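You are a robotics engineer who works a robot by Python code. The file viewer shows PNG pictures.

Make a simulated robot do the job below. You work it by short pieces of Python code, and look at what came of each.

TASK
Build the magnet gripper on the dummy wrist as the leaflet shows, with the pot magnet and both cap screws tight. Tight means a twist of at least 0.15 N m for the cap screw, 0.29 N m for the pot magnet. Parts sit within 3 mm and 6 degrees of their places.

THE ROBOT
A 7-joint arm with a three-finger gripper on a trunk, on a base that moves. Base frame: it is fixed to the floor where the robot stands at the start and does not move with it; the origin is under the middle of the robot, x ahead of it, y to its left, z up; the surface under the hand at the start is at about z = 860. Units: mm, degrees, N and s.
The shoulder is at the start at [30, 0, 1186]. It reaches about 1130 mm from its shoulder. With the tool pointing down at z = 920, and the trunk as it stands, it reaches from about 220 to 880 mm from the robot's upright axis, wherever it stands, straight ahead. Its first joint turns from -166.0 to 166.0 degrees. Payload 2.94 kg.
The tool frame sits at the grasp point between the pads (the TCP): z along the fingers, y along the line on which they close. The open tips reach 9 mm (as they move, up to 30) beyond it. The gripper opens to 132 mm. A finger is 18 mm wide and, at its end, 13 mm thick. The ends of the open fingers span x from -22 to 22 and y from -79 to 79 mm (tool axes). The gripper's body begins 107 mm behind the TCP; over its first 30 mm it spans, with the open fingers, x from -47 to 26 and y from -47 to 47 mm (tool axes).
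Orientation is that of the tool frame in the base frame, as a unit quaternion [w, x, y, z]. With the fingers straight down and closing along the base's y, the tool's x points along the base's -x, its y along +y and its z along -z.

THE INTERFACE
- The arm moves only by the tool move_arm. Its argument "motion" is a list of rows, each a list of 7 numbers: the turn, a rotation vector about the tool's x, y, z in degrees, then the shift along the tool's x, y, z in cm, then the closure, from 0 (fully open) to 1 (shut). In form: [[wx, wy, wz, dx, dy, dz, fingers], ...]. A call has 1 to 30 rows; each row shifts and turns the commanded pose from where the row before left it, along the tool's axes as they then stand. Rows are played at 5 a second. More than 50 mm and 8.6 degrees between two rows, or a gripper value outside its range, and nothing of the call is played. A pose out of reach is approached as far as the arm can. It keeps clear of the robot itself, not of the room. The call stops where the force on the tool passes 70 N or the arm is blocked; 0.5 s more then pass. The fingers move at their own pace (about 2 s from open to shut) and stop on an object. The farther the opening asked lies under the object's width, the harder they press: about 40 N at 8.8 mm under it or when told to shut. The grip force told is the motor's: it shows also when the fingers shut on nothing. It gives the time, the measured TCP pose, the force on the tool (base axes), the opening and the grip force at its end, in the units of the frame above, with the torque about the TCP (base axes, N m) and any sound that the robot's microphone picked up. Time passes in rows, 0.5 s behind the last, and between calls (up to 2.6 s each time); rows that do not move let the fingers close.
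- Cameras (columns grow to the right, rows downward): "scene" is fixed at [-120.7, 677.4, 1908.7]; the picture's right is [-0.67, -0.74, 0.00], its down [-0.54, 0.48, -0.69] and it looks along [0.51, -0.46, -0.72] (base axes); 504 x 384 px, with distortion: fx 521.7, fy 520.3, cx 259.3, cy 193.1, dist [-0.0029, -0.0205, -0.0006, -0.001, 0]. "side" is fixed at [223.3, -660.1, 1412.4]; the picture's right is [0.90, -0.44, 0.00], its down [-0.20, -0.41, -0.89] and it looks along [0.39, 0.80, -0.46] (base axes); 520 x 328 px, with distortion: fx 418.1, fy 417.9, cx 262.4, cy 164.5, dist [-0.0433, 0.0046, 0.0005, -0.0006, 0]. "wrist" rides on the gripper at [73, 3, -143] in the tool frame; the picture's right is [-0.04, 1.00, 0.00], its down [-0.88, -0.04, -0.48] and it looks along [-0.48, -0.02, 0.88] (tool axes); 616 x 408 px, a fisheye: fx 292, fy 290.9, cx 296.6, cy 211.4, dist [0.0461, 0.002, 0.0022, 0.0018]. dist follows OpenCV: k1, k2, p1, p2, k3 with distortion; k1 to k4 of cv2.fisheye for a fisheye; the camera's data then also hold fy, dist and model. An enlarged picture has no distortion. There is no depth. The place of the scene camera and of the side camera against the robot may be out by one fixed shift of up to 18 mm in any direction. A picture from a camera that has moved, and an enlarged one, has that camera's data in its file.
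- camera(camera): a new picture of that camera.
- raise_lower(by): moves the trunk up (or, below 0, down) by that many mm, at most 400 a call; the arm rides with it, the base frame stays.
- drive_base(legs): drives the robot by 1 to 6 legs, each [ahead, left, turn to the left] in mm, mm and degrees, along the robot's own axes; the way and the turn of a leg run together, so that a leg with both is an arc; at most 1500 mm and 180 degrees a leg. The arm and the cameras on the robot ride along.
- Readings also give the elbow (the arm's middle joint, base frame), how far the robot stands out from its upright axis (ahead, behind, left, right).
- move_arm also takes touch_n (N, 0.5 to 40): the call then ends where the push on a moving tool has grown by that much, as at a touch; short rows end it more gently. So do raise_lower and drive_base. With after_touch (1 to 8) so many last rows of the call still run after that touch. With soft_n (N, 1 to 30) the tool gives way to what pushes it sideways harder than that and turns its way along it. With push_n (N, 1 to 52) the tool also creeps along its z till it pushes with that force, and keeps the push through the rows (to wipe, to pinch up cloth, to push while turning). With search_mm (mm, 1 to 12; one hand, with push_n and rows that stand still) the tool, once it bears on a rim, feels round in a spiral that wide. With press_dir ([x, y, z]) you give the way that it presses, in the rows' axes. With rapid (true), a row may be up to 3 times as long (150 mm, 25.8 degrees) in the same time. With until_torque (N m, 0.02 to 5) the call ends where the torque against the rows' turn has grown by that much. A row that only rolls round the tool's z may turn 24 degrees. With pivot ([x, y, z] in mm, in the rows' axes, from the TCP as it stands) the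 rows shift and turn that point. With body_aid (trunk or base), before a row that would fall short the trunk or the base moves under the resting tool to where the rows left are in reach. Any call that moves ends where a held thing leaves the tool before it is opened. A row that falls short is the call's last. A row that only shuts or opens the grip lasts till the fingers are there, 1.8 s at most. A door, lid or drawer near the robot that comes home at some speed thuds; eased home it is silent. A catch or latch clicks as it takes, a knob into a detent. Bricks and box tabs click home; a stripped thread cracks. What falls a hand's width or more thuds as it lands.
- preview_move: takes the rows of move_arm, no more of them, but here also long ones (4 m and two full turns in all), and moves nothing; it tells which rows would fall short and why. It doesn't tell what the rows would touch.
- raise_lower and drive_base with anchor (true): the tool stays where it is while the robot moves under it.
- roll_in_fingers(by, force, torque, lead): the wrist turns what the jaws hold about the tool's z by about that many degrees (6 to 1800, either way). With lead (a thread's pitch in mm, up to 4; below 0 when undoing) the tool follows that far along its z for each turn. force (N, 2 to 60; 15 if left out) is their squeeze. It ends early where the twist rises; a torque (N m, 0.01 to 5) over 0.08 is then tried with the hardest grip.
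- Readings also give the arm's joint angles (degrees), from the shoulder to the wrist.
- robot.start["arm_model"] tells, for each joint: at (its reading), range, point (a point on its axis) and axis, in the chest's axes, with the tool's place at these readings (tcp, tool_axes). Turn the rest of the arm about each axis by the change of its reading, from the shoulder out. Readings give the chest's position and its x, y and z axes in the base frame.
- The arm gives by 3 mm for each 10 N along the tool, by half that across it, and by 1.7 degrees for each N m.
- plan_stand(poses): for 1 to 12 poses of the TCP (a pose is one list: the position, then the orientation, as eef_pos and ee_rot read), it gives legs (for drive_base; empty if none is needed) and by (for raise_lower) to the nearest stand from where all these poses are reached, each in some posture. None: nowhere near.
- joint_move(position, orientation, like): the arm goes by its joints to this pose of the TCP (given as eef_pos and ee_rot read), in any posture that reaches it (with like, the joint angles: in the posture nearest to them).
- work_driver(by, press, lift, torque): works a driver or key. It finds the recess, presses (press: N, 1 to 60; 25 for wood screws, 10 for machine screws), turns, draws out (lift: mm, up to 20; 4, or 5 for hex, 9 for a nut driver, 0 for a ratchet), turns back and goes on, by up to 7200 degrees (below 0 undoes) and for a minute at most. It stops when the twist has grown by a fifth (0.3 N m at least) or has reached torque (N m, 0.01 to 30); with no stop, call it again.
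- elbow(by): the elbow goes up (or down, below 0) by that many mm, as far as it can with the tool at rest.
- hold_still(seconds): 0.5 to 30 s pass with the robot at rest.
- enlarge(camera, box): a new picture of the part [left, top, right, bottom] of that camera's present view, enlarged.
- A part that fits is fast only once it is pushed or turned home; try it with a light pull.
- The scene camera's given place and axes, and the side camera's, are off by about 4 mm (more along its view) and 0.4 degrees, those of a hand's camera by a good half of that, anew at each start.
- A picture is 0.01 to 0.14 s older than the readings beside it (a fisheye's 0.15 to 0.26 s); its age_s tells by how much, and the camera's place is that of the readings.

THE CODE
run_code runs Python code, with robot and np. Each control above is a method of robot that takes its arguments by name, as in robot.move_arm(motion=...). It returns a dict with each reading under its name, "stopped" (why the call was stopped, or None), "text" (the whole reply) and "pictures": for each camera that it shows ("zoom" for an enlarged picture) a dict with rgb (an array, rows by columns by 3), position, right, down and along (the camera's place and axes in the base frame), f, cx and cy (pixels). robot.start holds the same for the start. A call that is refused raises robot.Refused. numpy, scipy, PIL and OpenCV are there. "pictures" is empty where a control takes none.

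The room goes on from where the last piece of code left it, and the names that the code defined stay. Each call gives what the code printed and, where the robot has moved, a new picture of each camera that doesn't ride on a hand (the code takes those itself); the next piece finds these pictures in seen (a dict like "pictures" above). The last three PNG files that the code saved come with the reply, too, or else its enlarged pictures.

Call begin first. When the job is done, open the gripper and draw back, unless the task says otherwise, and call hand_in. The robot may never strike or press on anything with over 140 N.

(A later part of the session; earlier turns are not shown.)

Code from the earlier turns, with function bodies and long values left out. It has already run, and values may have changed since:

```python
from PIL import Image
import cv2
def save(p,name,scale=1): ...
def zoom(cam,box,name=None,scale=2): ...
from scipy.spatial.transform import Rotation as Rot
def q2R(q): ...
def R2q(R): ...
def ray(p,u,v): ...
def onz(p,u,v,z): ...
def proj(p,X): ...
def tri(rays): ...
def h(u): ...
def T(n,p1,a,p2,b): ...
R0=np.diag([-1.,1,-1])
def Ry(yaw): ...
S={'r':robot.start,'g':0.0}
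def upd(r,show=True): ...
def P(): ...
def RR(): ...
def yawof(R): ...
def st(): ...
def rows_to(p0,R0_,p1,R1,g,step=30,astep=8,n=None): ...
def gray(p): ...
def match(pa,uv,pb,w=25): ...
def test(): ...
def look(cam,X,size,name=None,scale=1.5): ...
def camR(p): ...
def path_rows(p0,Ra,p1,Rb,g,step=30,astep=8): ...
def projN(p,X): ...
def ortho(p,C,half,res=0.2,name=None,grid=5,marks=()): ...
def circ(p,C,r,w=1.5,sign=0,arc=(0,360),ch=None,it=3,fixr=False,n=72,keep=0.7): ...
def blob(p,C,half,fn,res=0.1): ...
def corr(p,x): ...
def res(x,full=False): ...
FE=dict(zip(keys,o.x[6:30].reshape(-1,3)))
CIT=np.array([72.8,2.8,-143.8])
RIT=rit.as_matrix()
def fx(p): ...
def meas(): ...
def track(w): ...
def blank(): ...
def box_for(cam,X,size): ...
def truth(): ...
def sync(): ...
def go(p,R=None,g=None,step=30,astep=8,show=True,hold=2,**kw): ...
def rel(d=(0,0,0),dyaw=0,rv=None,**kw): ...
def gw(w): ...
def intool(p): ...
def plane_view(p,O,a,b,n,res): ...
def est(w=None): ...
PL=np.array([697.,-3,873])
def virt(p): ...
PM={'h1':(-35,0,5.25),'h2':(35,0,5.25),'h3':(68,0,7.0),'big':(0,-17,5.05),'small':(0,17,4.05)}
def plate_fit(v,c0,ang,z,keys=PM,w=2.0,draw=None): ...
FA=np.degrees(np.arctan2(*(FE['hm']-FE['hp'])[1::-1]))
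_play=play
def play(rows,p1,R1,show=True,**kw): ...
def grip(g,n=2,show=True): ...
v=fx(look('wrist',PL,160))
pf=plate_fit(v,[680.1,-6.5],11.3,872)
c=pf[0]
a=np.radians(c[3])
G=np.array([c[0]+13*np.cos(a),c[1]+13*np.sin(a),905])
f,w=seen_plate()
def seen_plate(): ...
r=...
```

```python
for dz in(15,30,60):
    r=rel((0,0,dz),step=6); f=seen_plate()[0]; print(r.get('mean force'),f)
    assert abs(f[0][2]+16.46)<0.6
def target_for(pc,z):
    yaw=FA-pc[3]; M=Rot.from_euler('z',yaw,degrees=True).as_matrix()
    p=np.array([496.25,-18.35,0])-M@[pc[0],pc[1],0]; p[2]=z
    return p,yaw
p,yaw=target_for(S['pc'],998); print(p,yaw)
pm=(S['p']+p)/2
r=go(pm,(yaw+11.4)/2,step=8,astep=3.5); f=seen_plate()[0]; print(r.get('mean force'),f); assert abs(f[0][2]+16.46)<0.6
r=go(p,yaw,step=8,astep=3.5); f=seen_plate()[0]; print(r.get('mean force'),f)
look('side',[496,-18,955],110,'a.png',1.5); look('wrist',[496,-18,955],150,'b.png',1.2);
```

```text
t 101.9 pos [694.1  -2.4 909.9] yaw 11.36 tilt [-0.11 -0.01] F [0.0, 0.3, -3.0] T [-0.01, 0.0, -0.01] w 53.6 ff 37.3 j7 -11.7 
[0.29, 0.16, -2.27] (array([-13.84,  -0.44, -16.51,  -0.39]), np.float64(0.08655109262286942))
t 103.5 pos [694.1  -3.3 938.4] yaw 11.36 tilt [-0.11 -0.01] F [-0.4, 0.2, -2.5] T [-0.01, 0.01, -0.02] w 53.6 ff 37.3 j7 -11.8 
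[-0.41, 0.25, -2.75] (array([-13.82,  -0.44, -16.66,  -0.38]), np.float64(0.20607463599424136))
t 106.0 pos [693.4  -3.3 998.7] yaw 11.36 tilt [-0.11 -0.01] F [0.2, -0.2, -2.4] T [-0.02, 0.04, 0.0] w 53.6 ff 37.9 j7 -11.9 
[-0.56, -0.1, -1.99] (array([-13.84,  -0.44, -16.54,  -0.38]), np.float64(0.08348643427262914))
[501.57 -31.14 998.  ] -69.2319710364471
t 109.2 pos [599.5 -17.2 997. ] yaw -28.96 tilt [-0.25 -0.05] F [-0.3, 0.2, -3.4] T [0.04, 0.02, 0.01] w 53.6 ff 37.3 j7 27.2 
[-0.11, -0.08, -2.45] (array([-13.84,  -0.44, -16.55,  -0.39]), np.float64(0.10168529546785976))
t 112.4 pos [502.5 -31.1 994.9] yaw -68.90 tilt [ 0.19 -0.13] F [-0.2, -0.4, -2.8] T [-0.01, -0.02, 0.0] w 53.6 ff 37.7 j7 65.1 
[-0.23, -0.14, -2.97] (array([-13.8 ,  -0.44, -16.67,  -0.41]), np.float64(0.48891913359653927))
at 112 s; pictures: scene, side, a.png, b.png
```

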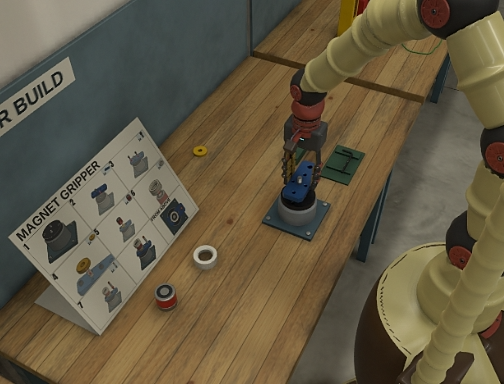

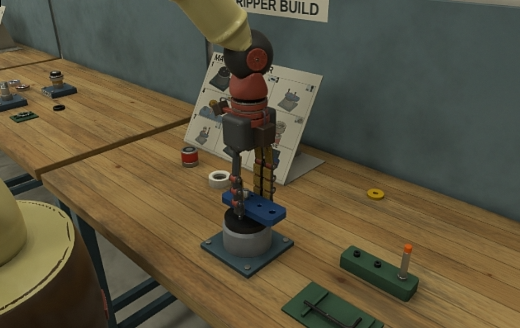

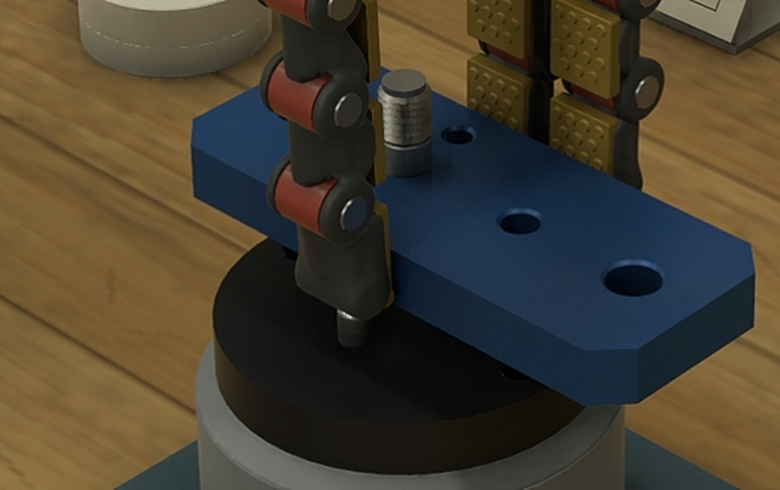

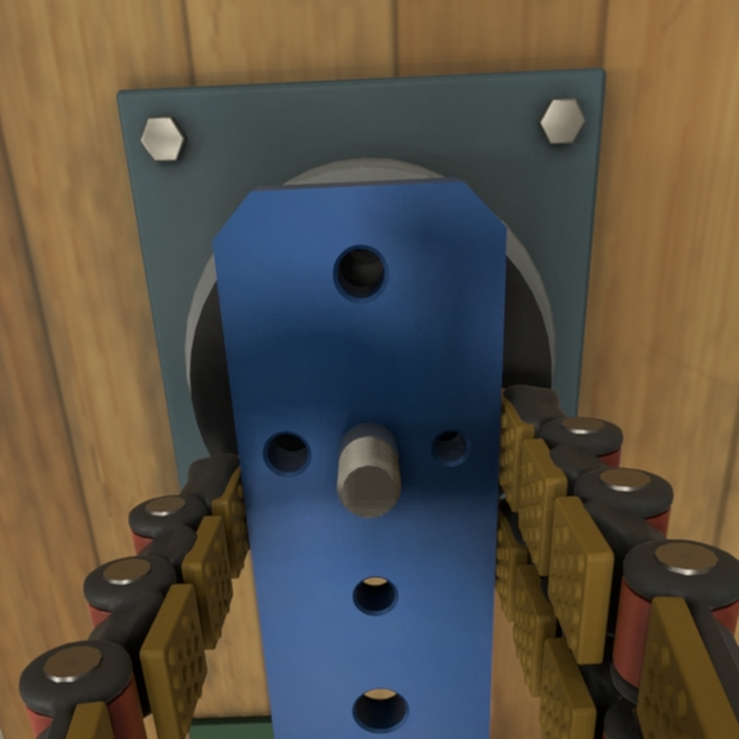

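```python
def boltfn(im): return (im[...,0]>0.5*(np.median(im[...,0])+np.quantile(im[...,0],0.97)))&(im[...,2]>0.7*im[...,0])
def bolt(w,k):
    C=FE[k].copy()
    for i in range(2):
        X,r=blob(w,C,9,boltfn); C=X
    return X,r
def loc(keys=('b2','b4'),verbose=False):
    """true tool pose from the bolt heads seen by the wrist camera"""
    raw=robot.camera(camera='wrist')['pictures']['wrist']
    uv=np.array([proj(raw,FE[k]) for k in keys]); lo=uv.min(0)-18; hi=uv.max(0)+18
    z=zoom('wrist',[max(0,lo[0]),max(0,lo[1]),min(616,hi[0]),min(408,hi[1])]); w=fx(z)
    ob=[bolt(w,k) for k in keys]; A=np.array([o[0][:2] for o in ob]); B=np.array([FE[k][:2] for k in keys])
    a=(A-A.mean(0))@[1,1j]; b=(B-B.mean(0))@[1,1j]; m=(np.conj(a)*b).sum()/(np.abs(a)**2).sum()
    Rz=Rot.from_euler('z',np.angle(m)).as_matrix(); s=abs(m); zb=np.mean([FE[k][2] for k in keys])
    Rt=camR(z)@RIT.T; pc=np.array(z['position'])-Rt@CIT
    cam=np.r_[B.mean(0),zb]+Rz@(w['position']-np.r_[A.mean(0),zb])*s
    p=cam+Rz@(pc-w['position'])
    if verbose: print('   bolts r',[round(o[1],2) for o in ob],'scale %.4f dyaw %.2f'%(s,np.degrees(np.angle(m))),'shift',p-pc)
    return p,Rz@Rt
def plate_world():
    p,R=loc(verbose=True); pc=S['pc']; c=p+R@R0.T@pc[:3]
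    return c,yawof(R)+pc[3],np.degrees(R[:2,2])
S['pc']=np.array([-13.84,-0.44,-16.5,-0.39])
print(plate_world())
rel((0,0,-15),step=4)
c,a,t=plate_world(); print(c,a,t)
rel((496.25-c[0],-18.35-c[1],0),dyaw=FA-a)
print(plate_world())
look('side',[496,-18,945],90,'a.png',1.5);look('scene',[496,-18,945],130,'b.png',1.5);
```

```text
bolts r [np.float64(5.54), np.float64(5.01)] scale 1.0000 dyaw -0.20 shift [ 0.49  0.2  -0.01]
(array([496.45, -19.14, 978.44]), np.float64(-69.6136443031214), array([ 0.15, -0.19]))
t 114.0 pos [502.2 -31.2 980.7] yaw -68.90 tilt [ 0.19 -0.13] F [-0.1, -0.6, -2.9] T [0.02, 0.02, 0.01] w 53.6 ff 37.2 j7 65.3 
   bolts r [np.float64(5.52), np.float64(5.03)] scale 1.0026 dyaw -0.15 shift [ 1.52 -0.02  0.65]
[496.77 -18.41 964.1 ] -69.48898669495047 [ 0.2  -0.29]
t 114.7 pos [501.  -32.4 981.4] yaw -69.38 tilt [ 0.03 -0.16] F [-0.7, -0.4, -3.0] T [0.01, -0.03, 0.02] w 53.6 ff 36.7 j7 65.6 
   bolts r [np.float64(5.58), np.float64(5.05)] scale 0.9934 dyaw -0.18 shift [ 1.05  0.8  -1.67]
(array([496.39, -18.76, 963.17]), np.float64(-69.98402570201489), array([ 0.07, -0.19]))
at 115 s; pictures: scene, side, a.png, b.png
```

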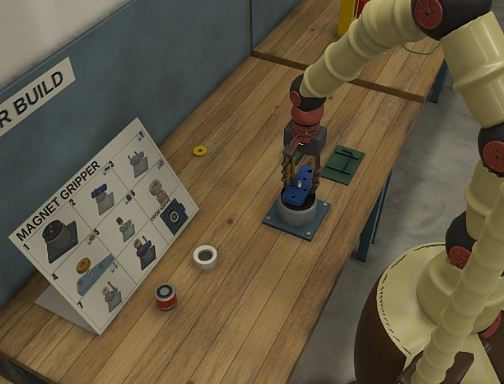

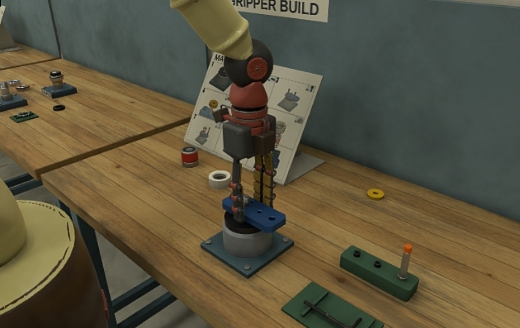

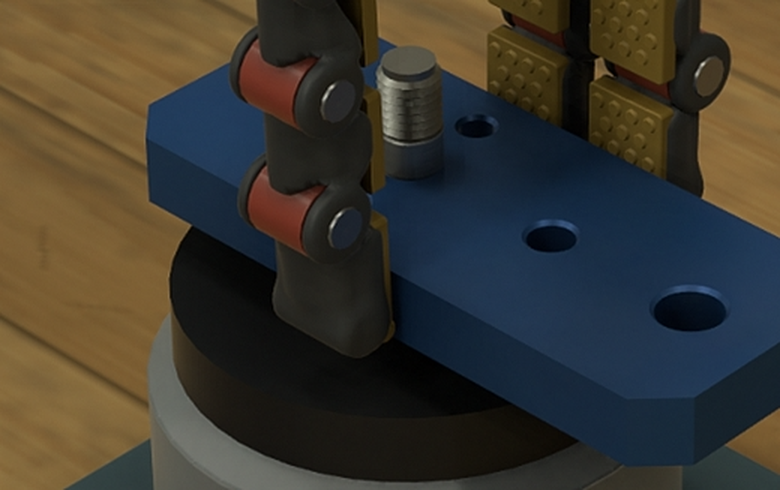

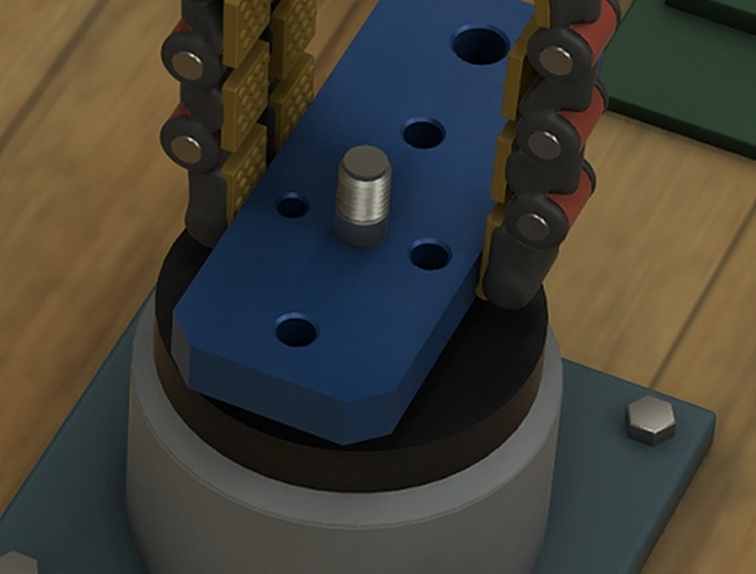

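```python
r=rel((0,0.2,-16),dyaw=0.2,step=1,touch_n=7)
r=upd(robot.hold_still(seconds=0.6)); print(r.get('mean force'))
print(seen_plate()[0]); print(plate_world())
look('side',[496,-18,945],90,'a.png',1.5);look('wrist',[496,-18,952],110,'b.png',1.2);
```

```text
t 118.6 pos [501.9 -30.5 969.1] yaw -69.22 tilt [ 0.03 -0.16] F [-1.3, 0.5, -1.1] T [0.12, -0.01, 0.05] w 53.6 ff 37.6 j7 65.4 STOP: stopped in row 17: the force on the tool changed by as much as was asked; the commanded pose now lies on the row's line, as far along as the tool got
t 119.2 pos [501.9 -30.5 969.1] yaw -69.22 tilt [ 0.03 -0.16] F [-2.4, 0.2, -0.3] T [0.08, 0.01, 0.04] w 53.6 ff 37.1 j7 65.4 
[-1.79, -0.22, -1.34]
(array([-13.86,  -0.43, -16.53,  -0.39]), np.float64(0.12711176291361426))
   bolts r [np.float64(5.53), np.float64(5.01)] scale 1.0034 dyaw -0.20 shift [ 1.78 -0.09  0.81]
(array([496.99, -18.46, 952.59]), np.float64(-69.9323773298781), array([0., 0.]))
at 119 s; pictures: scene, side, a.png, b.png
```

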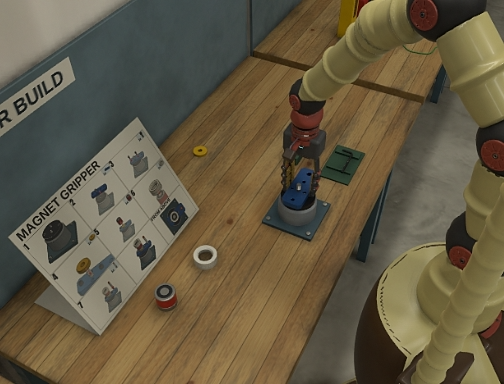

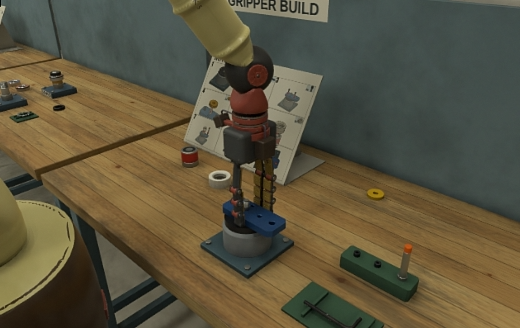

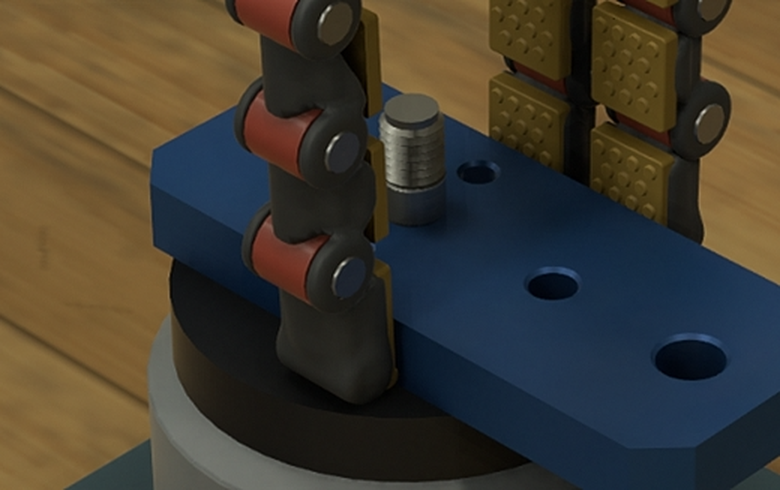

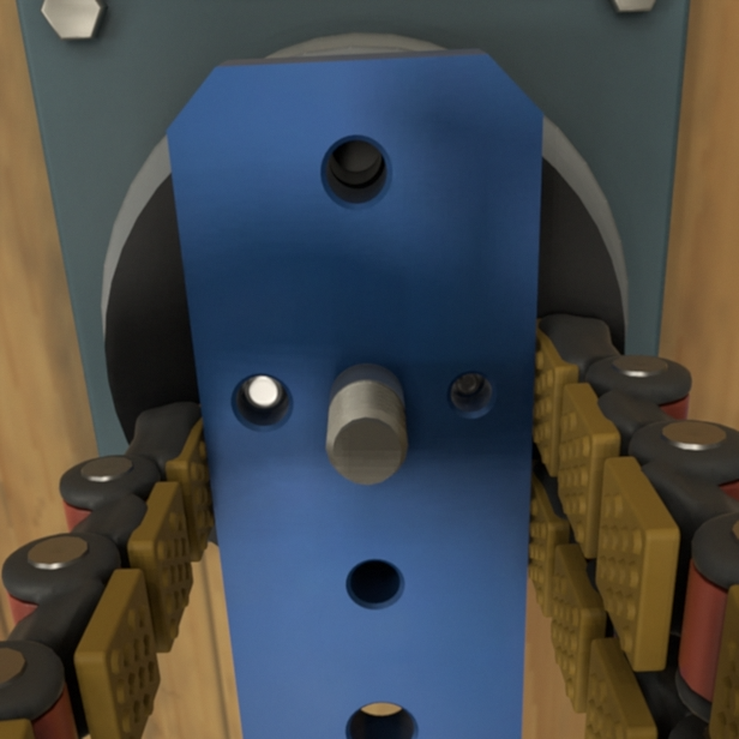

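```python
r=rel((0,0,-3),step=1); print(r.get('mean force')); print(plate_world())
rel((0,0,2.5),step=1)
grip(gw(66),3)
rel((0,0,50),step=10)
S['p']=est()[0]
w=fx(look('wrist',[500,-30,952],150,'b.png',1.2)); print(plate_fit(w,[496.3,-18.4],FA,951.5,keys=['h1','h2','big','small']))
look('side',[496,-18,945],90,'a.png',1.5);
```

```text
t 120.3 pos [501.9 -30.5 969. ] yaw -69.22 tilt [ 0.09 -0.07] F [-2.8, 2.2, 6.2] T [0.29, -0.03, 0.19] w 53.6 ff 37.2 j7 65.4 
[-3.29, 0.42, 5.82]
   bolts r [np.float64(5.53), np.float64(4.97)] scale 1.0039 dyaw -0.23 shift [ 1.79 -0.13  0.94]
(array([497.03, -18.41, 952.67]), np.float64(-69.93779858326528), array([ 0.03, -0.04]))
t 121.4 pos [501.8 -30.5 969. ] yaw -69.22 tilt [ 0.09 -0.07] F [-1.0, 4.1, 0.3] T [0.02, 0.02, 0.11] w 53.6 ff 37.6 j7 65.5 
t 123.5 pos [501.5 -30.7 969. ] yaw -69.22 tilt [ 0.12 -0.22] F [-0.5, 0.5, 0.1] T [0.03, -0.01, 0.01] w 66.2 ff 0.0 j7 65.7 
t 125.1 pos [ 499.4  -30.7 1016.9] yaw -69.22 tilt [ 0.12 -0.22] F [-0.5, -0.1, -0.1] T [0.01, 0.02, -0.01] w 66.2 ff 0.0 j7 65.6 
(array([495.93, -18.74, 952.88, -69.92]), np.float64(0.2929890120649361), {'h1': 5.21, 'h2': 5.15, 'big': 5.0, 'small': 3.96})
at 125 s; pictures: scene, side, b.png, a.png
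```

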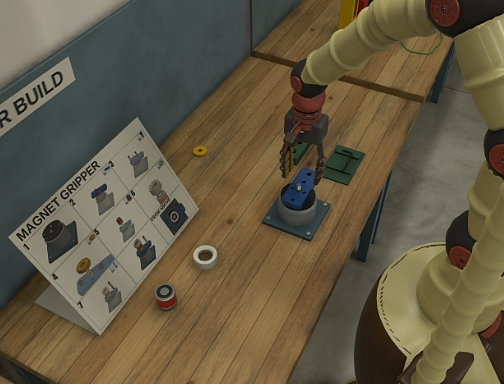

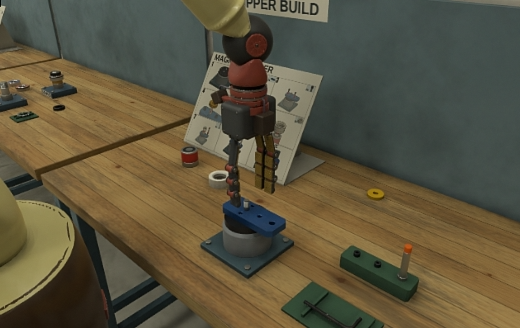

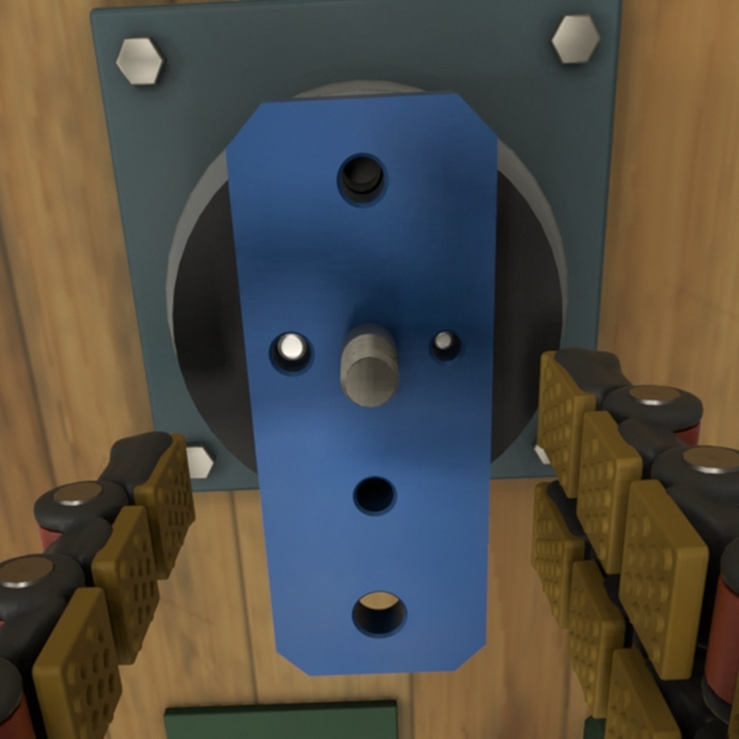

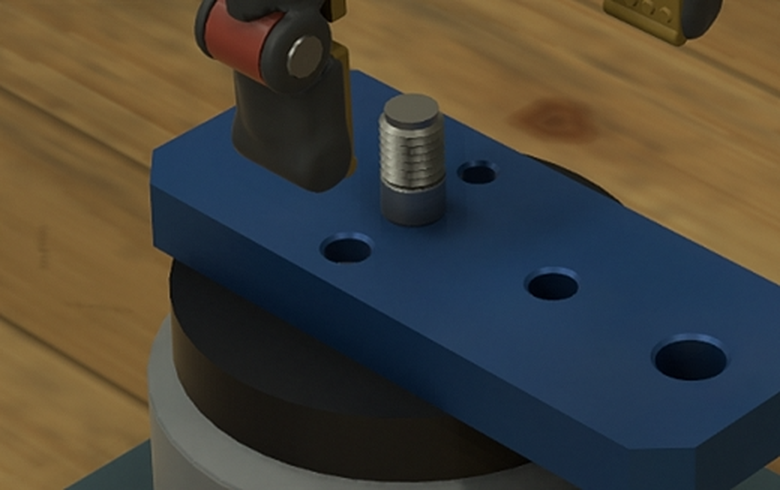

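```python
PC=np.array([496.3,-18.4,952.5]); PA=-69.75
def pw(k):
    a=np.radians(PA); x,y,_=PM[k]; return PC+[x*np.cos(a)-y*np.sin(a),x*np.sin(a)+y*np.cos(a),0]
go([560,-100,1050],-69.5,g=gw(40),step=20)
go([664,-180,1000],-69.5,step=20)
ss=look('side',[500,-30,930],170); sn=look('scene',[500,-30,930],200)
Image.fromarray(np.hstack([ortho(ss,PC+[5,-15,0],70,0.25),ortho(sn,PC+[5,-15,0],70,0.25)])).save('b.png')
print(est()[0])
v1=fx(look('wrist',[668,-190,895],130,'a.png',1.3))
```

```text
t 127.2 pos [ 561.  -100.6 1051.3] yaw -69.22 tilt [0.29 0.22] F [-0.5, 1.4, -0.1] T [0.0, -0.01, 0.01] w 40.5 ff 0.1 j7 58.2 
t 129.6 pos [ 665.8 -179.1 1003.3] yaw -69.22 tilt [0.35 0.31] F [1.2, 0.0, 0.3] T [0.0, -0.03, 0.03] w 40.5 ff 0.1 j7 53.0 
[ 665.82 -179.51 1003.27]
at 130 s; pictures: scene, side, b.png, a.png
```

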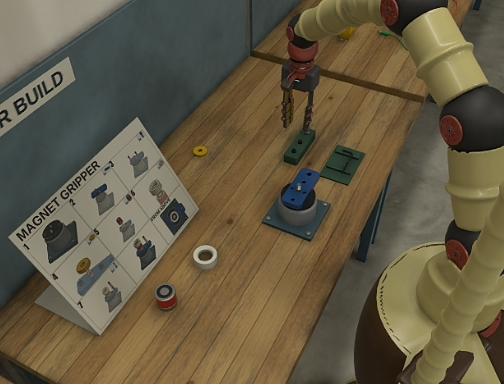

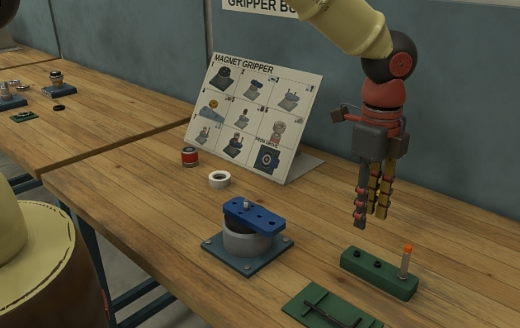

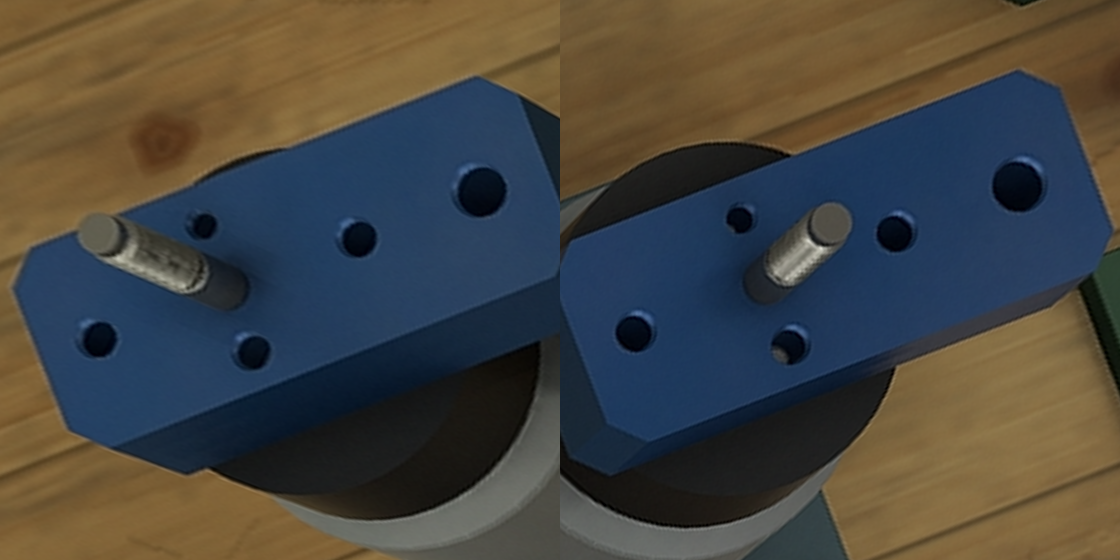

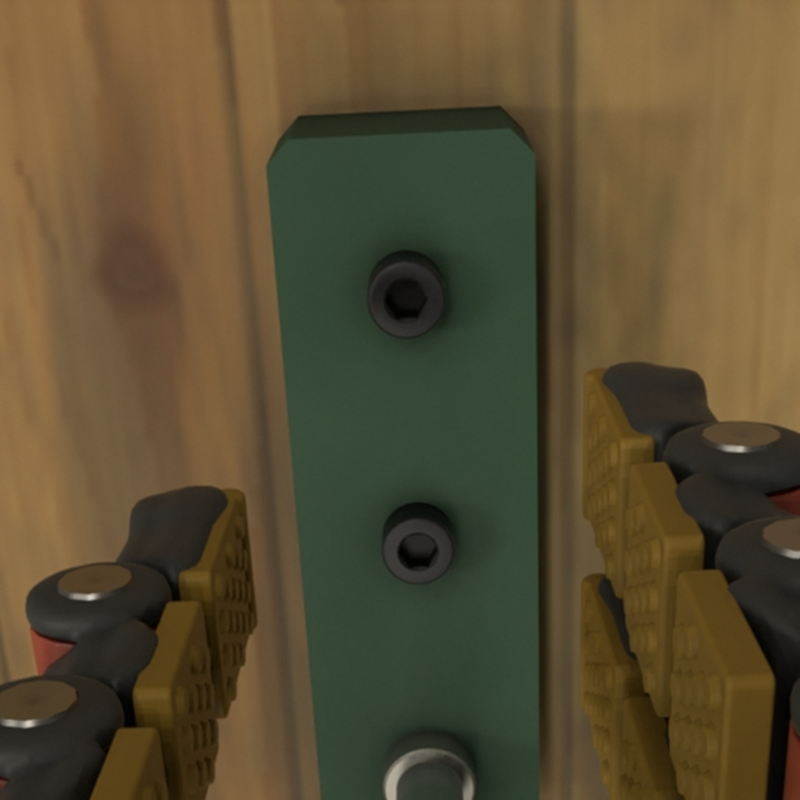

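```python
OFF={}
for nm,v,d0 in(('side',ss,(3.3,-1.4)),('scene',sn,(5.1,4.3))):
    ds=[]
    for k in PM:
        o=circ(v,pw(k)+[*d0,0],PM[k][2],0.8,sign=0,ch=[0,.5,.5]); ds.append(o[0]-pw(k))
    print(nm,np.array(ds)[:,:2].round(2).tolist()); OFF[nm]=np.median(ds,0)
def fs(p):
    q=dict(p); q['position']=np.array(p['position'])-OFF[p['cam']]; return q
def ov(p,C,half,res,circles=()):
    im=ortho(p,C,half,res).copy(); c=(im.shape[0]-1)/2
    for X,r in circles:
        cv2.circle(im,(int((c-(X[1]-C[1])/res)*16),int((c-(X[0]-C[0])/res)*16)),int(r/res*16),(255,0,0),1,cv2.LINE_AA,4)
    return im
cs=[(pw(k),PM[k][2]) for k in PM]
Image.fromarray(np.hstack([ov(fs(ss),PC+[5,-15,0],65,0.22,cs),ov(fs(sn),PC+[5,-15,0],65,0.22,cs)])).save('b.png')
go([660.5,-169,945],-69.5,g=gw(30),step=15); print(est()[0])
v2=fx(look('wrist',[665,-180,895],100))
Image.fromarray(np.hstack([ortho(v,[668,-190,895],40,0.16) for v in(v1,v2)])).save('a.png')
```

```text
side [[2.65, -1.63], [3.42, -1.11], [3.4, -1.7], [3.2, -1.61], [3.09, -1.03]]
scene [[4.36, 3.22], [4.98, 3.53], [5.37, 3.76], [4.21, 4.34], [4.83, 3.77]]
t 131.0 pos [ 663.7 -168.8  947.3] yaw -69.22 tilt [0.29 0.22] F [-1.6, 0.7, 0.1] T [0.03, -0.01, 0.01] w 30.3 ff 0.1 j7 53.9 
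[ 663.63 -168.78  946.86]
at 131 s; pictures: scene, side, b.png, a.png
```

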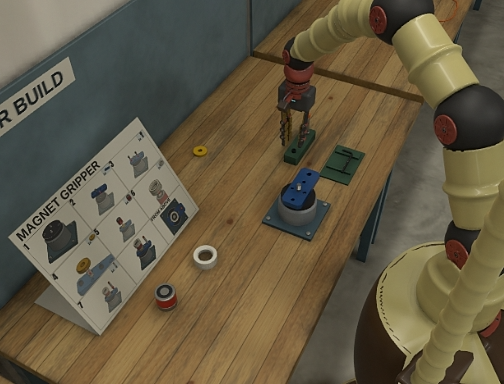

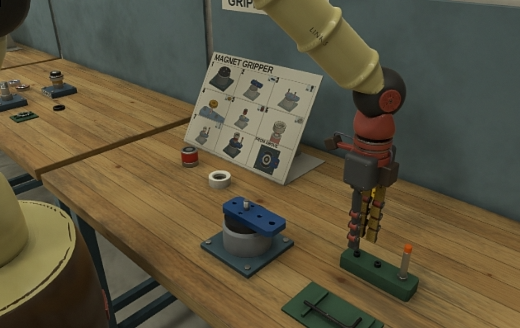

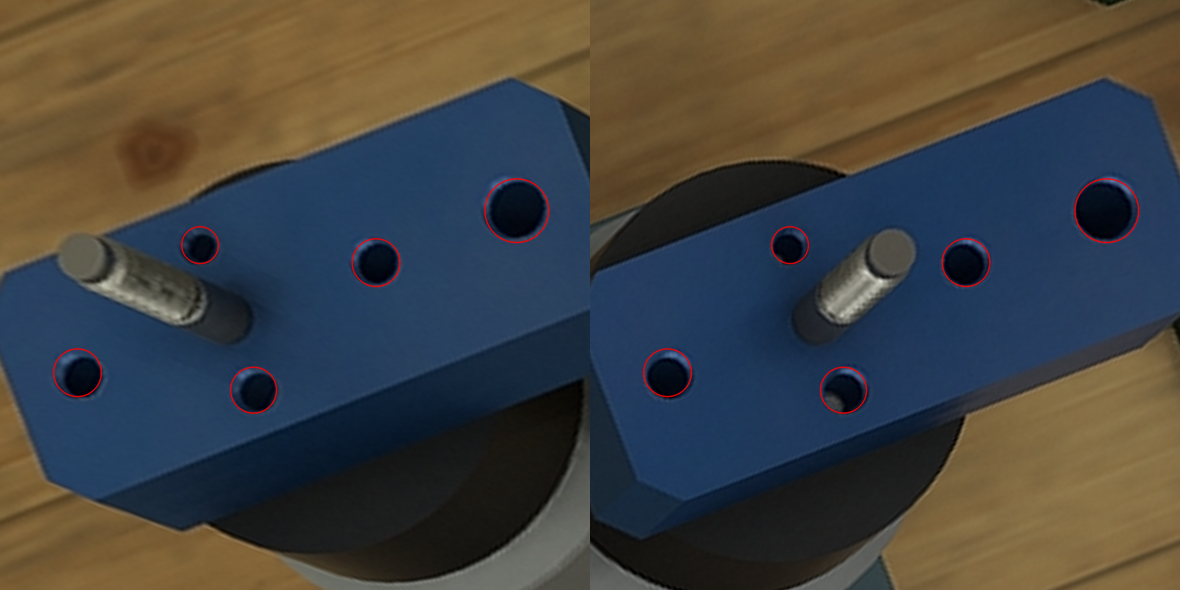

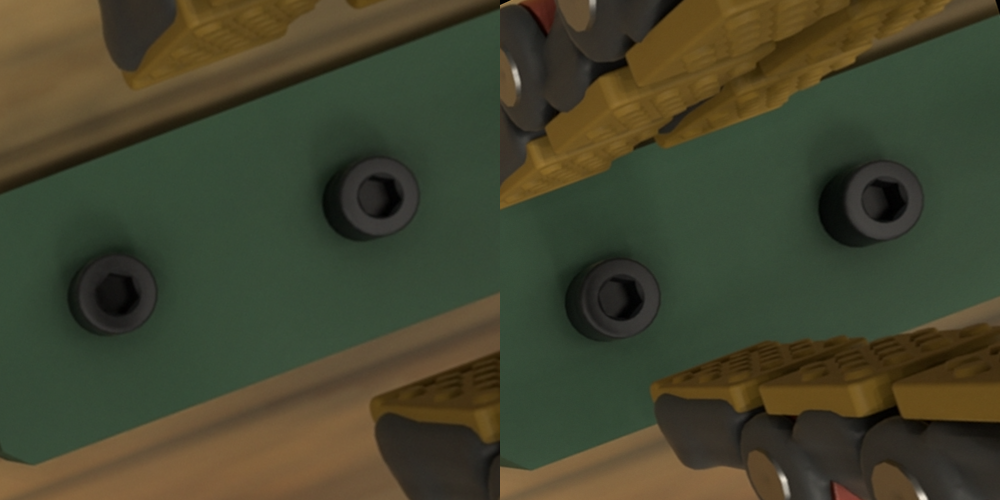

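```python
def head_in_tool(c0,z,r=6.5,w=2.0,box=(255,150,335,230)):
    v=virt(zoom('wrist',box)); o=circ(v,[c0[0],c0[1],z],r,w,sign=1,arc=(-100,100),ch=[-1,1,0]); return o,v
def center_on(zt,c0=(0,0),r=6.5):
    e=est(); o,v=head_in_tool(c0,zt-e[0][2],r); d=e[1]@R0.T@np.array([o[0][0],o[0][1],0]); return d,o,v
S['p']=est()[0]
go([660.5,-169.2,930],-69.75,g=gw(26),step=6)
d,o,v=center_on(895); print(d,o)
Image.fromarray(ov(v,[0,0,o[0][2]],20,0.08,[(o[0],o[1]),([0,0,0],0.3)])).save('a.png')
look('side',[660,-169,900],70,'b.png',1.3);
```

```text
t 132.2 pos [ 660.9 -169.1  927.5] yaw -69.89 tilt [0.1  0.35] F [0.4, -0.7, -0.4] T [0.04, 0.01, -0.01] w 26.4 ff 0.1 j7 54.1 
[0.31 0.6  0.  ] (array([ -0.46,   0.5 , -33.22]), 6.460443112777646, 0.029373858771698735, 72)
at 132 s; pictures: scene, side, a.png, b.png
```

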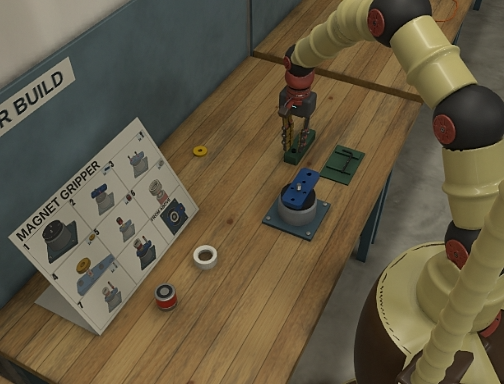

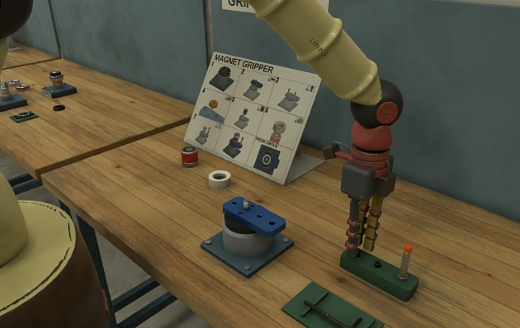

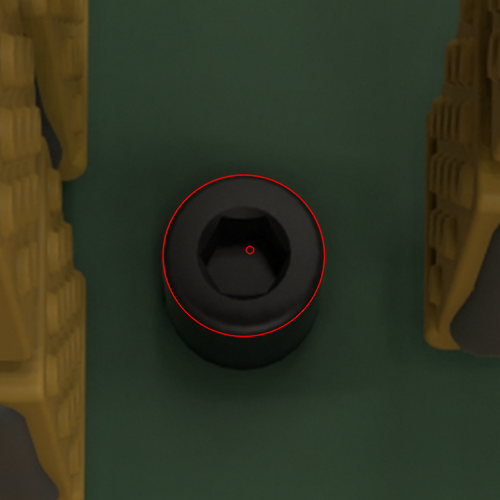

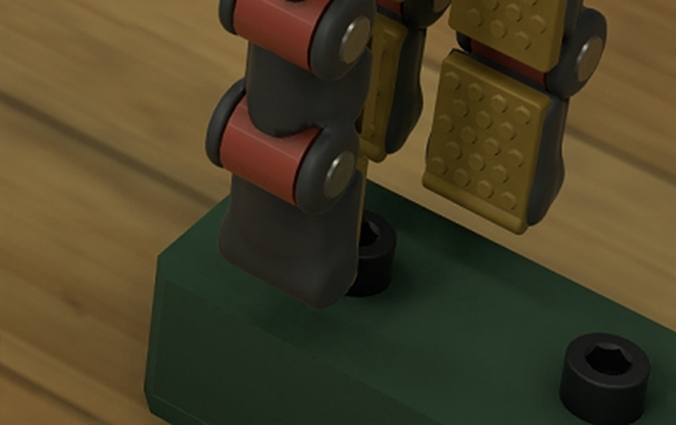

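```python
rel((0.3,0.6,0),g=gw(22))
r=rel((0,0,-16),step=1,touch_n=2.5); e=est(); print(e[0]); S['p']=e[0]
d,o,v=center_on(895); print(d,o)
rel((0,0,0.3))
grip(gw(14),2); r=grip(gw(7),3); print(r.get('mean force'))
d,o,v=center_on(895); print(d,o)
Image.fromarray(ov(v,[0,0,o[0][2]],20,0.08,[(o[0],o[1]),([0,0,0],0.3)])).save('a.png')
look('scene',[660,-169,900],90,'b.png',1.3);
```

```text
t 133.4 pos [ 659.2 -169.   929.1] yaw -69.80 tilt [ 0.25 -0.04] F [-0.6, -0.4, 0.2] T [-0.01, 0.0, 0.0] w 22.5 ff 0.2 j7 54.6 
t 137.1 pos [ 659.3 -167.9  916.9] yaw -69.80 tilt [ 0.25 -0.04] F [0.1, -0.5, -0.8] T [-0.04, -0.02, -0.03] w 22.5 ff 0.0 j7 54.5 STOP: stopped in row 16: the force on the tool changed by as much as was asked; the commanded pose now lies on the row's line, as far along as the tool got
[ 659.67 -168.19  916.88]
[ 0.74 -0.26  0.  ] (array([  0.5 ,   0.61, -21.88]), 6.469690693987533, 0.024991932285145957, 71)
t 137.8 pos [ 660.5 -169.4  917.8] yaw -69.80 tilt [ 0.25 -0.04] F [-0.3, -0.5, 0.9] T [-0.01, -0.03, 0.02] w 22.5 ff 0.1 j7 54.5 
t 139.0 pos [ 660.2 -169.9  918. ] yaw -69.80 tilt [ 0.25 -0.04] F [0.0, 0.0, -0.2] T [-0.01, 0.0, 0.01] w 14.4 ff 0.1 j7 54.4 
t 140.4 pos [ 660.5 -169.7  917.4] yaw -69.80 tilt [0.16 0.03] F [0.1, -0.3, 1.1] T [0.02, -0.03, 0.02] w 10.7 ff 14.2 j7 54.4 
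[-0.1, -0.03, 0.32]
[0.79 1.11 0.  ] (array([ -0.77,   1.12, -21.88]), 6.8684096819186555, 0.11203517297829624, 61)
at 140 s; pictures: scene, side, a.png, b.png
```

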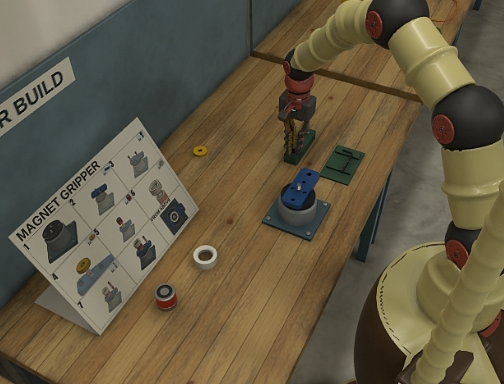

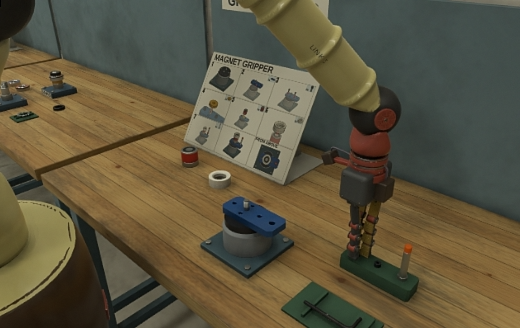

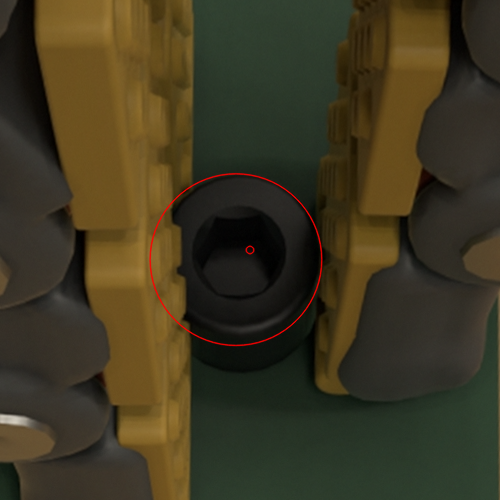

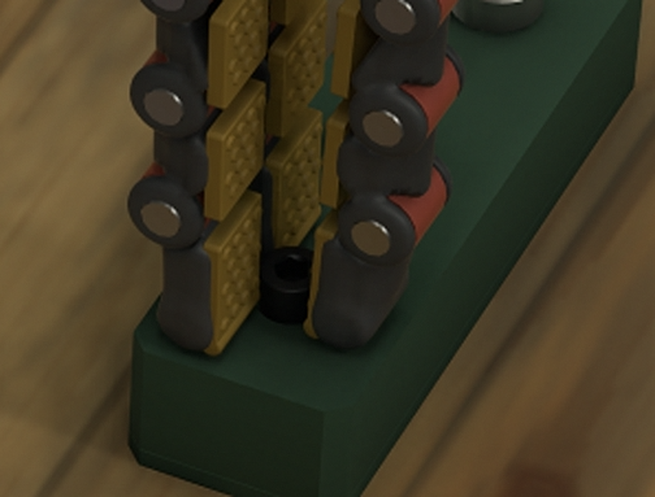

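```python
r=robot.roll_in_fingers(by=200,force=12); upd(r); print(r['text'])
look('scene',[660,-169,900],120,'b.png',1.3);
```

```text
t 156.9 pos [ 658.5 -168.5  918.1] yaw -90.00 tilt [0.32 0.32] F [0.0, 0.2, 0.4] T [-0.01, 0.0, -0.04] w 16.8 ff 0.1 j7 74.3 
time_s: 156.9
eef_pos: [658.5, -168.5, 918.1]
ee_rot: [0.0, 0.707, 0.707, 0.004]
force: [0.0, 0.2, 0.4]
mean force: [0.22, -0.07, 0.36]
torque: [-0.01, 0.0, -0.04]
grip_width: 16.8
finger_force: 0.1
joint angles: [15.2, 30.7, 28.2, 77.0, 0.5, 43.6, 74.3]
elbow: [345.3, -85.0, 1461.2]
trunk travel left (down, up): [-250.0, 290.0]
robot x, y, heading: [-2.7, -0.5, 0.0]
stands out: [719.0, 270.0, 273.0, 270.0]
chest position: [7.7, -0.3, 1185.2]
chest axes: [[1.0, 0.0, -0.0056], [0.0, 1.0, 0.0005], [0.0056, -0.0005, 1.0]]
fingers rolled: 200.0
strokes: 3
at 157 s; pictures: scene, side, b.png
```

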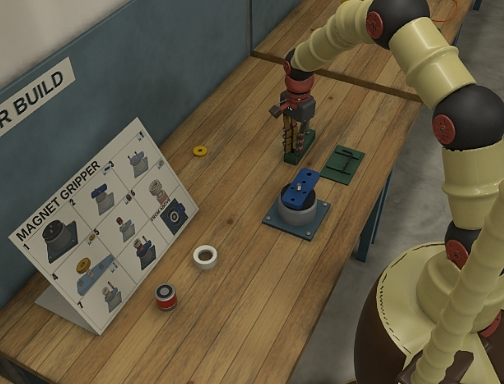

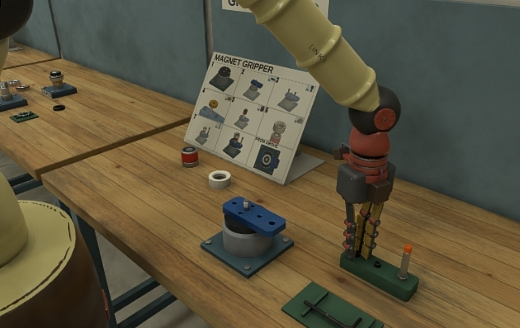

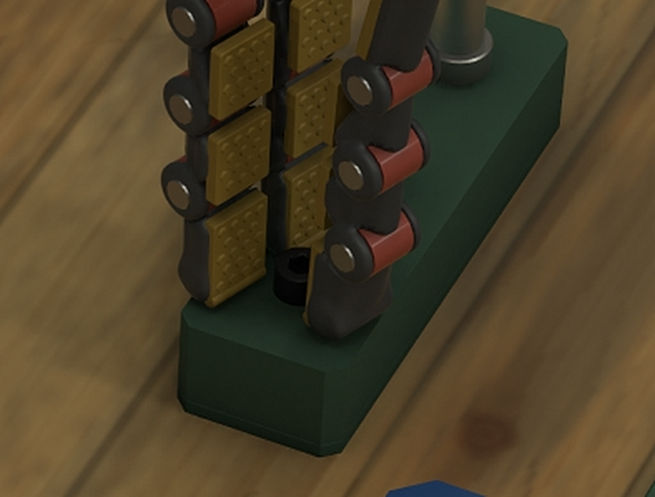

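```python
S['p']=est()[0]; S['R']=Ry(-90); S['g']=gw(22)
go(S['p'],-69.75)
d,o,v=center_on(895); print(d,o)
dd=d-est()[1]@R0.T@np.array([0,1.0,0]); print(dd)
if np.linalg.norm(dd)>0.6: rel((dd[0],dd[1],0))
r=rel((0,0,-5),step=1,touch_n=2.5); S['p']=est()[0]
d,o,v=center_on(895); print(d,o)
grip(gw(14),2); r=grip(gw(4),3); print(r.get('mean force'))
r=rel((0,0,12),step=2); print(r.get('mean force'))
r=rel((0,0,30),step=4); print(r.get('mean force'))
look('side',S['p']+[0,0,-35],70,'a.png',1.3);look('scene',S['p']+[0,0,-35],90,'b.png',1.3); look('wrist',S['p']+[0,0,-30],50,'c.png',1);
```

```text
t 158.0 pos [ 659.3 -167.4  917.7] yaw -69.54 tilt [0.48 0.09] F [1.2, 0.1, 1.0] T [0.0, -0.01, -0.01] w 22.0 ff 0.0 j7 54.2 
[ 1.16 -0.94  0.01] (array([  1.29,   0.76, -22.53]), 6.464625419560256, 0.031510023854480096, 72)
[ 0.23 -1.29 -0.  ]
t 158.7 pos [ 659.5 -171.   919.5] yaw -69.64 tilt [0.29 0.22] F [0.2, -0.6, -0.1] T [0.0, 0.01, 0.0] w 22.0 ff 0.1 j7 54.1 
t 159.8 pos [ 659.8 -170.2  917.5] yaw -69.64 tilt [0.29 0.22] F [0.4, 0.8, -0.4] T [0.02, 0.0, 0.01] w 22.0 ff 0.1 j7 54.2 STOP: stopped in row 3: the force on the tool changed by as much as was asked; the commanded pose now lies on the row's line, as far along as the tool got
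[0.43 0.79 0.  ] (array([ -0.59,   0.68, -22.38]), 6.476684423627921, 0.026246660943689548, 70)
t 160.8 pos [ 659.5 -170.7  917.6] yaw -69.64 tilt [0.32 0.06] F [0.0, 0.0, 0.0] T [0.0, -0.02, -0.02] w 14.1 ff 0.3 j7 54.1 
t 162.3 pos [ 659.4 -169.8  918.1] yaw -69.80 tilt [0.23 0.12] F [-0.5, -0.8, 2.1] T [0.0, 0.02, -0.03] w 11.2 ff 23.0 j7 54.2 
[-0.21, -0.35, 1.46]
t 164.1 pos [ 659.3 -169.8  930.8] yaw -69.80 tilt [0.38 0.15] F [-0.1, 0.8, 1.0] T [0.03, 0.02, 0.0] w 11.2 ff 22.8 j7 54.2 
[-0.06, 0.07, -0.65]
t 166.1 pos [ 658.6 -170.2  960.5] yaw -69.64 tilt [0.38 0.15] F [0.1, -0.4, 0.3] T [-0.01, 0.03, -0.02] w 11.2 ff 23.2 j7 54.1 
[-0.31, 0.15, 0.54]
at 166 s; pictures: scene, side, a.png, b.png, c.png
```

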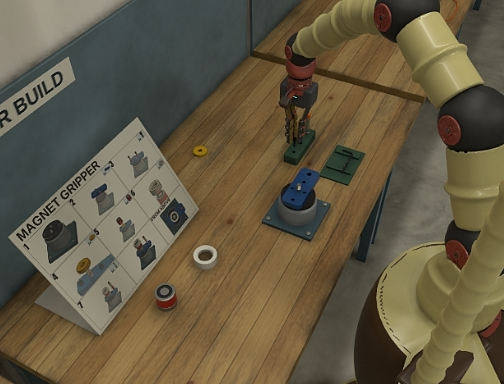

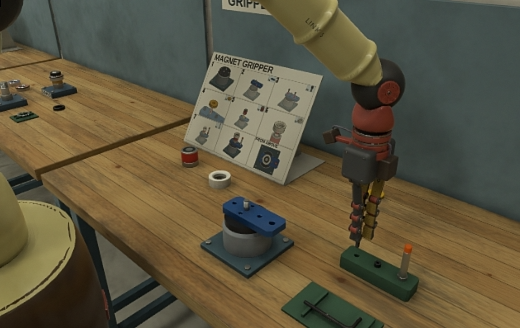

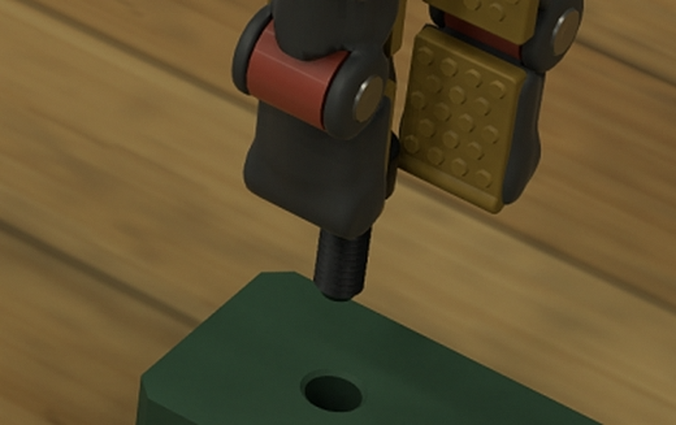

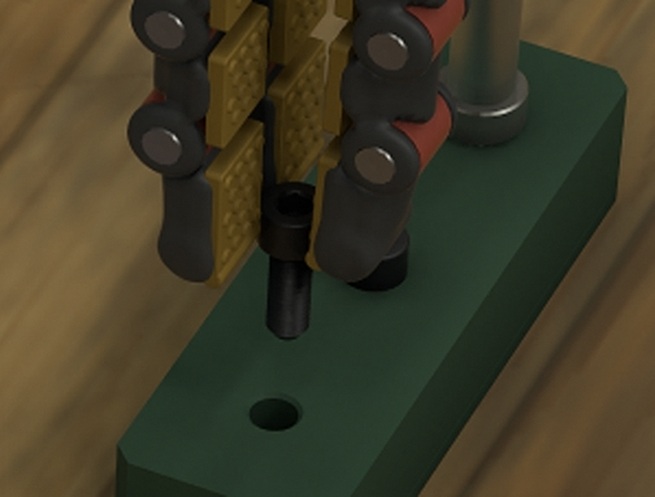

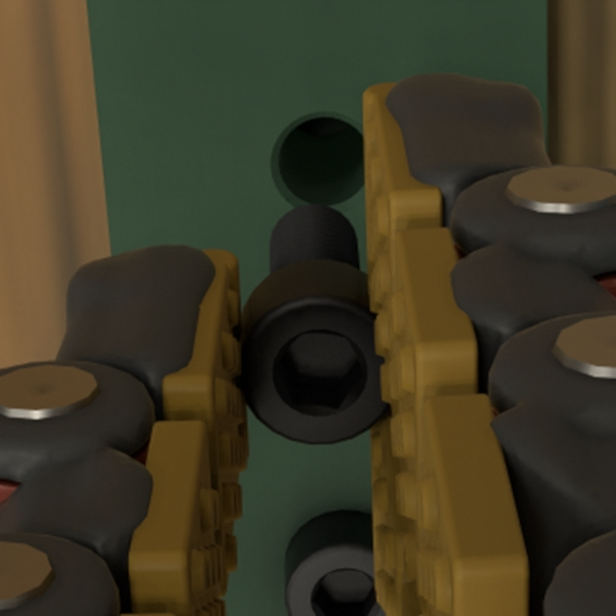

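```python
def hole_target(k,z,off=(0,1.0)):
    p=pw(k)-S['R']@R0.T@np.array([off[0],off[1],0]); p[2]=z; return p
def cyl_overlay(v,C,r,z0,z1,scale=3,half=None,col=(255,0,0)):
    im=cv2.resize(np.asarray(v['rgb']).astype(np.uint8),None,fx=scale,fy=scale,interpolation=cv2.INTER_CUBIC)
    th=np.linspace(0,2*np.pi,48)
    def pl(X,c): cv2.polylines(im,[(((projN(v,X)+0.5)*scale-0.5)*16).astype(np.int32)],False,c,1,cv2.LINE_AA,4)
    pl(np.stack([C[0]+r*np.cos(th),C[1]+r*np.sin(th),z0+0*th],-1),col)
    d=np.array(C[:2])-v['position'][:2]; d/=np.linalg.norm(d); n=np.array([-d[1],d[0]])
    for s in(-1,1): pl(np.array([[*(C[:2]+s*r*n),z0],[*(C[:2]+s*r*n),z1]]),col)
    return im
def upright(v,C,half,res):
    """view on the vertical plane through C that faces the camera: right = n, up = z"""
    d=np.array(C[:2])-v['position'][:2]; d/=np.linalg.norm(d); n=np.array([d[1],-d[0],0])
    return plane_view(v,C,n,[0,0,-1],int(2*half/res),res),n
def two(C,half=25,res=0.1,r=4,name='a.png',zs=()):
    out=[];vs=[]
    for cam in('side','scene'):
        v=fs(look(cam,C,2.6*half)); im,n=upright(v,C,half,res); im=cv2.convertScaleAbs(im,alpha=1.6).copy(); c=(im.shape[0]-1)/2
        for s in(-1,1):
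            x=int((c+s*r/res)*16); cv2.line(im,(x,0),(x,im.shape[0]*16),(255,0,0),1,cv2.LINE_AA,4)
        for z in zs:
            y=int(c-(z-C[2])/res); cv2.line(im,(0,y),(60,y),(0,255,255),1); cv2.putText(im,'%g'%z,(0,y-2),0,0.45,(255,255,255))
        out.append(im); vs.append((v,n))
    if name: Image.fromarray(np.hstack(out)).save(name)
    return vs
rel((0,0,90),step=10)
go(hole_target('h1',1050),-69.75,step=12)
p,R=loc(verbose=True); print(p,S['p'])
rel(hole_target('h1',1013)-p,step=6)
p,R=loc(verbose=True); print(p,hole_target('h1',1013),np.degrees(R[:2,2]))
vs=two(pw('h1')+[0,0,15],zs=(952.5,960,970,980,990)); print([n for v,n in vs])
look('wrist',pw('h1')+[0,0,15],60,'c.png',1);
```

```text
t 168.7 pos [ 657.7 -170.9 1049. ] yaw -69.64 tilt [0.38 0.15] F [-0.4, -0.1, 0.4] T [-0.02, -0.02, 0.02] w 11.2 ff 23.3 j7 54.1 
t 173.6 pos [ 481.3   14.5 1050.5] yaw -69.64 tilt [0.38 0.15] F [-0.1, 0.4, -0.6] T [0.02, 0.04, -0.01] w 11.2 ff 23.5 j7 71.2 
   bolts r [np.float64(5.48), np.float64(5.47)] scale 0.9979 dyaw 0.11 shift [ 0.84 -0.2  -0.66]
[ 481.55   14.25 1049.38] [ 482.96   14.15 1050.08]
t 176.1 pos [ 485.1   13.9 1013.5] yaw -69.64 tilt [0.38 0.15] F [0.5, -0.7, 0.4] T [0.0, 0.05, 0.04] w 11.2 ff 22.9 j7 71.0 
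   bolts r [np.float64(5.5), np.float64(5.5)] scale 0.9960 dyaw 0.06 shift [ 0.03  1.81 -1.15]
[ 484.92   14.72 1012.06] [ 483.25   14.09 1013.  ] [0.33 0.03]
[array([ 0.93, -0.37,  0.  ]), array([-0.73, -0.68,  0.  ])]
at 176 s; pictures: scene, side, a.png, c.png
```

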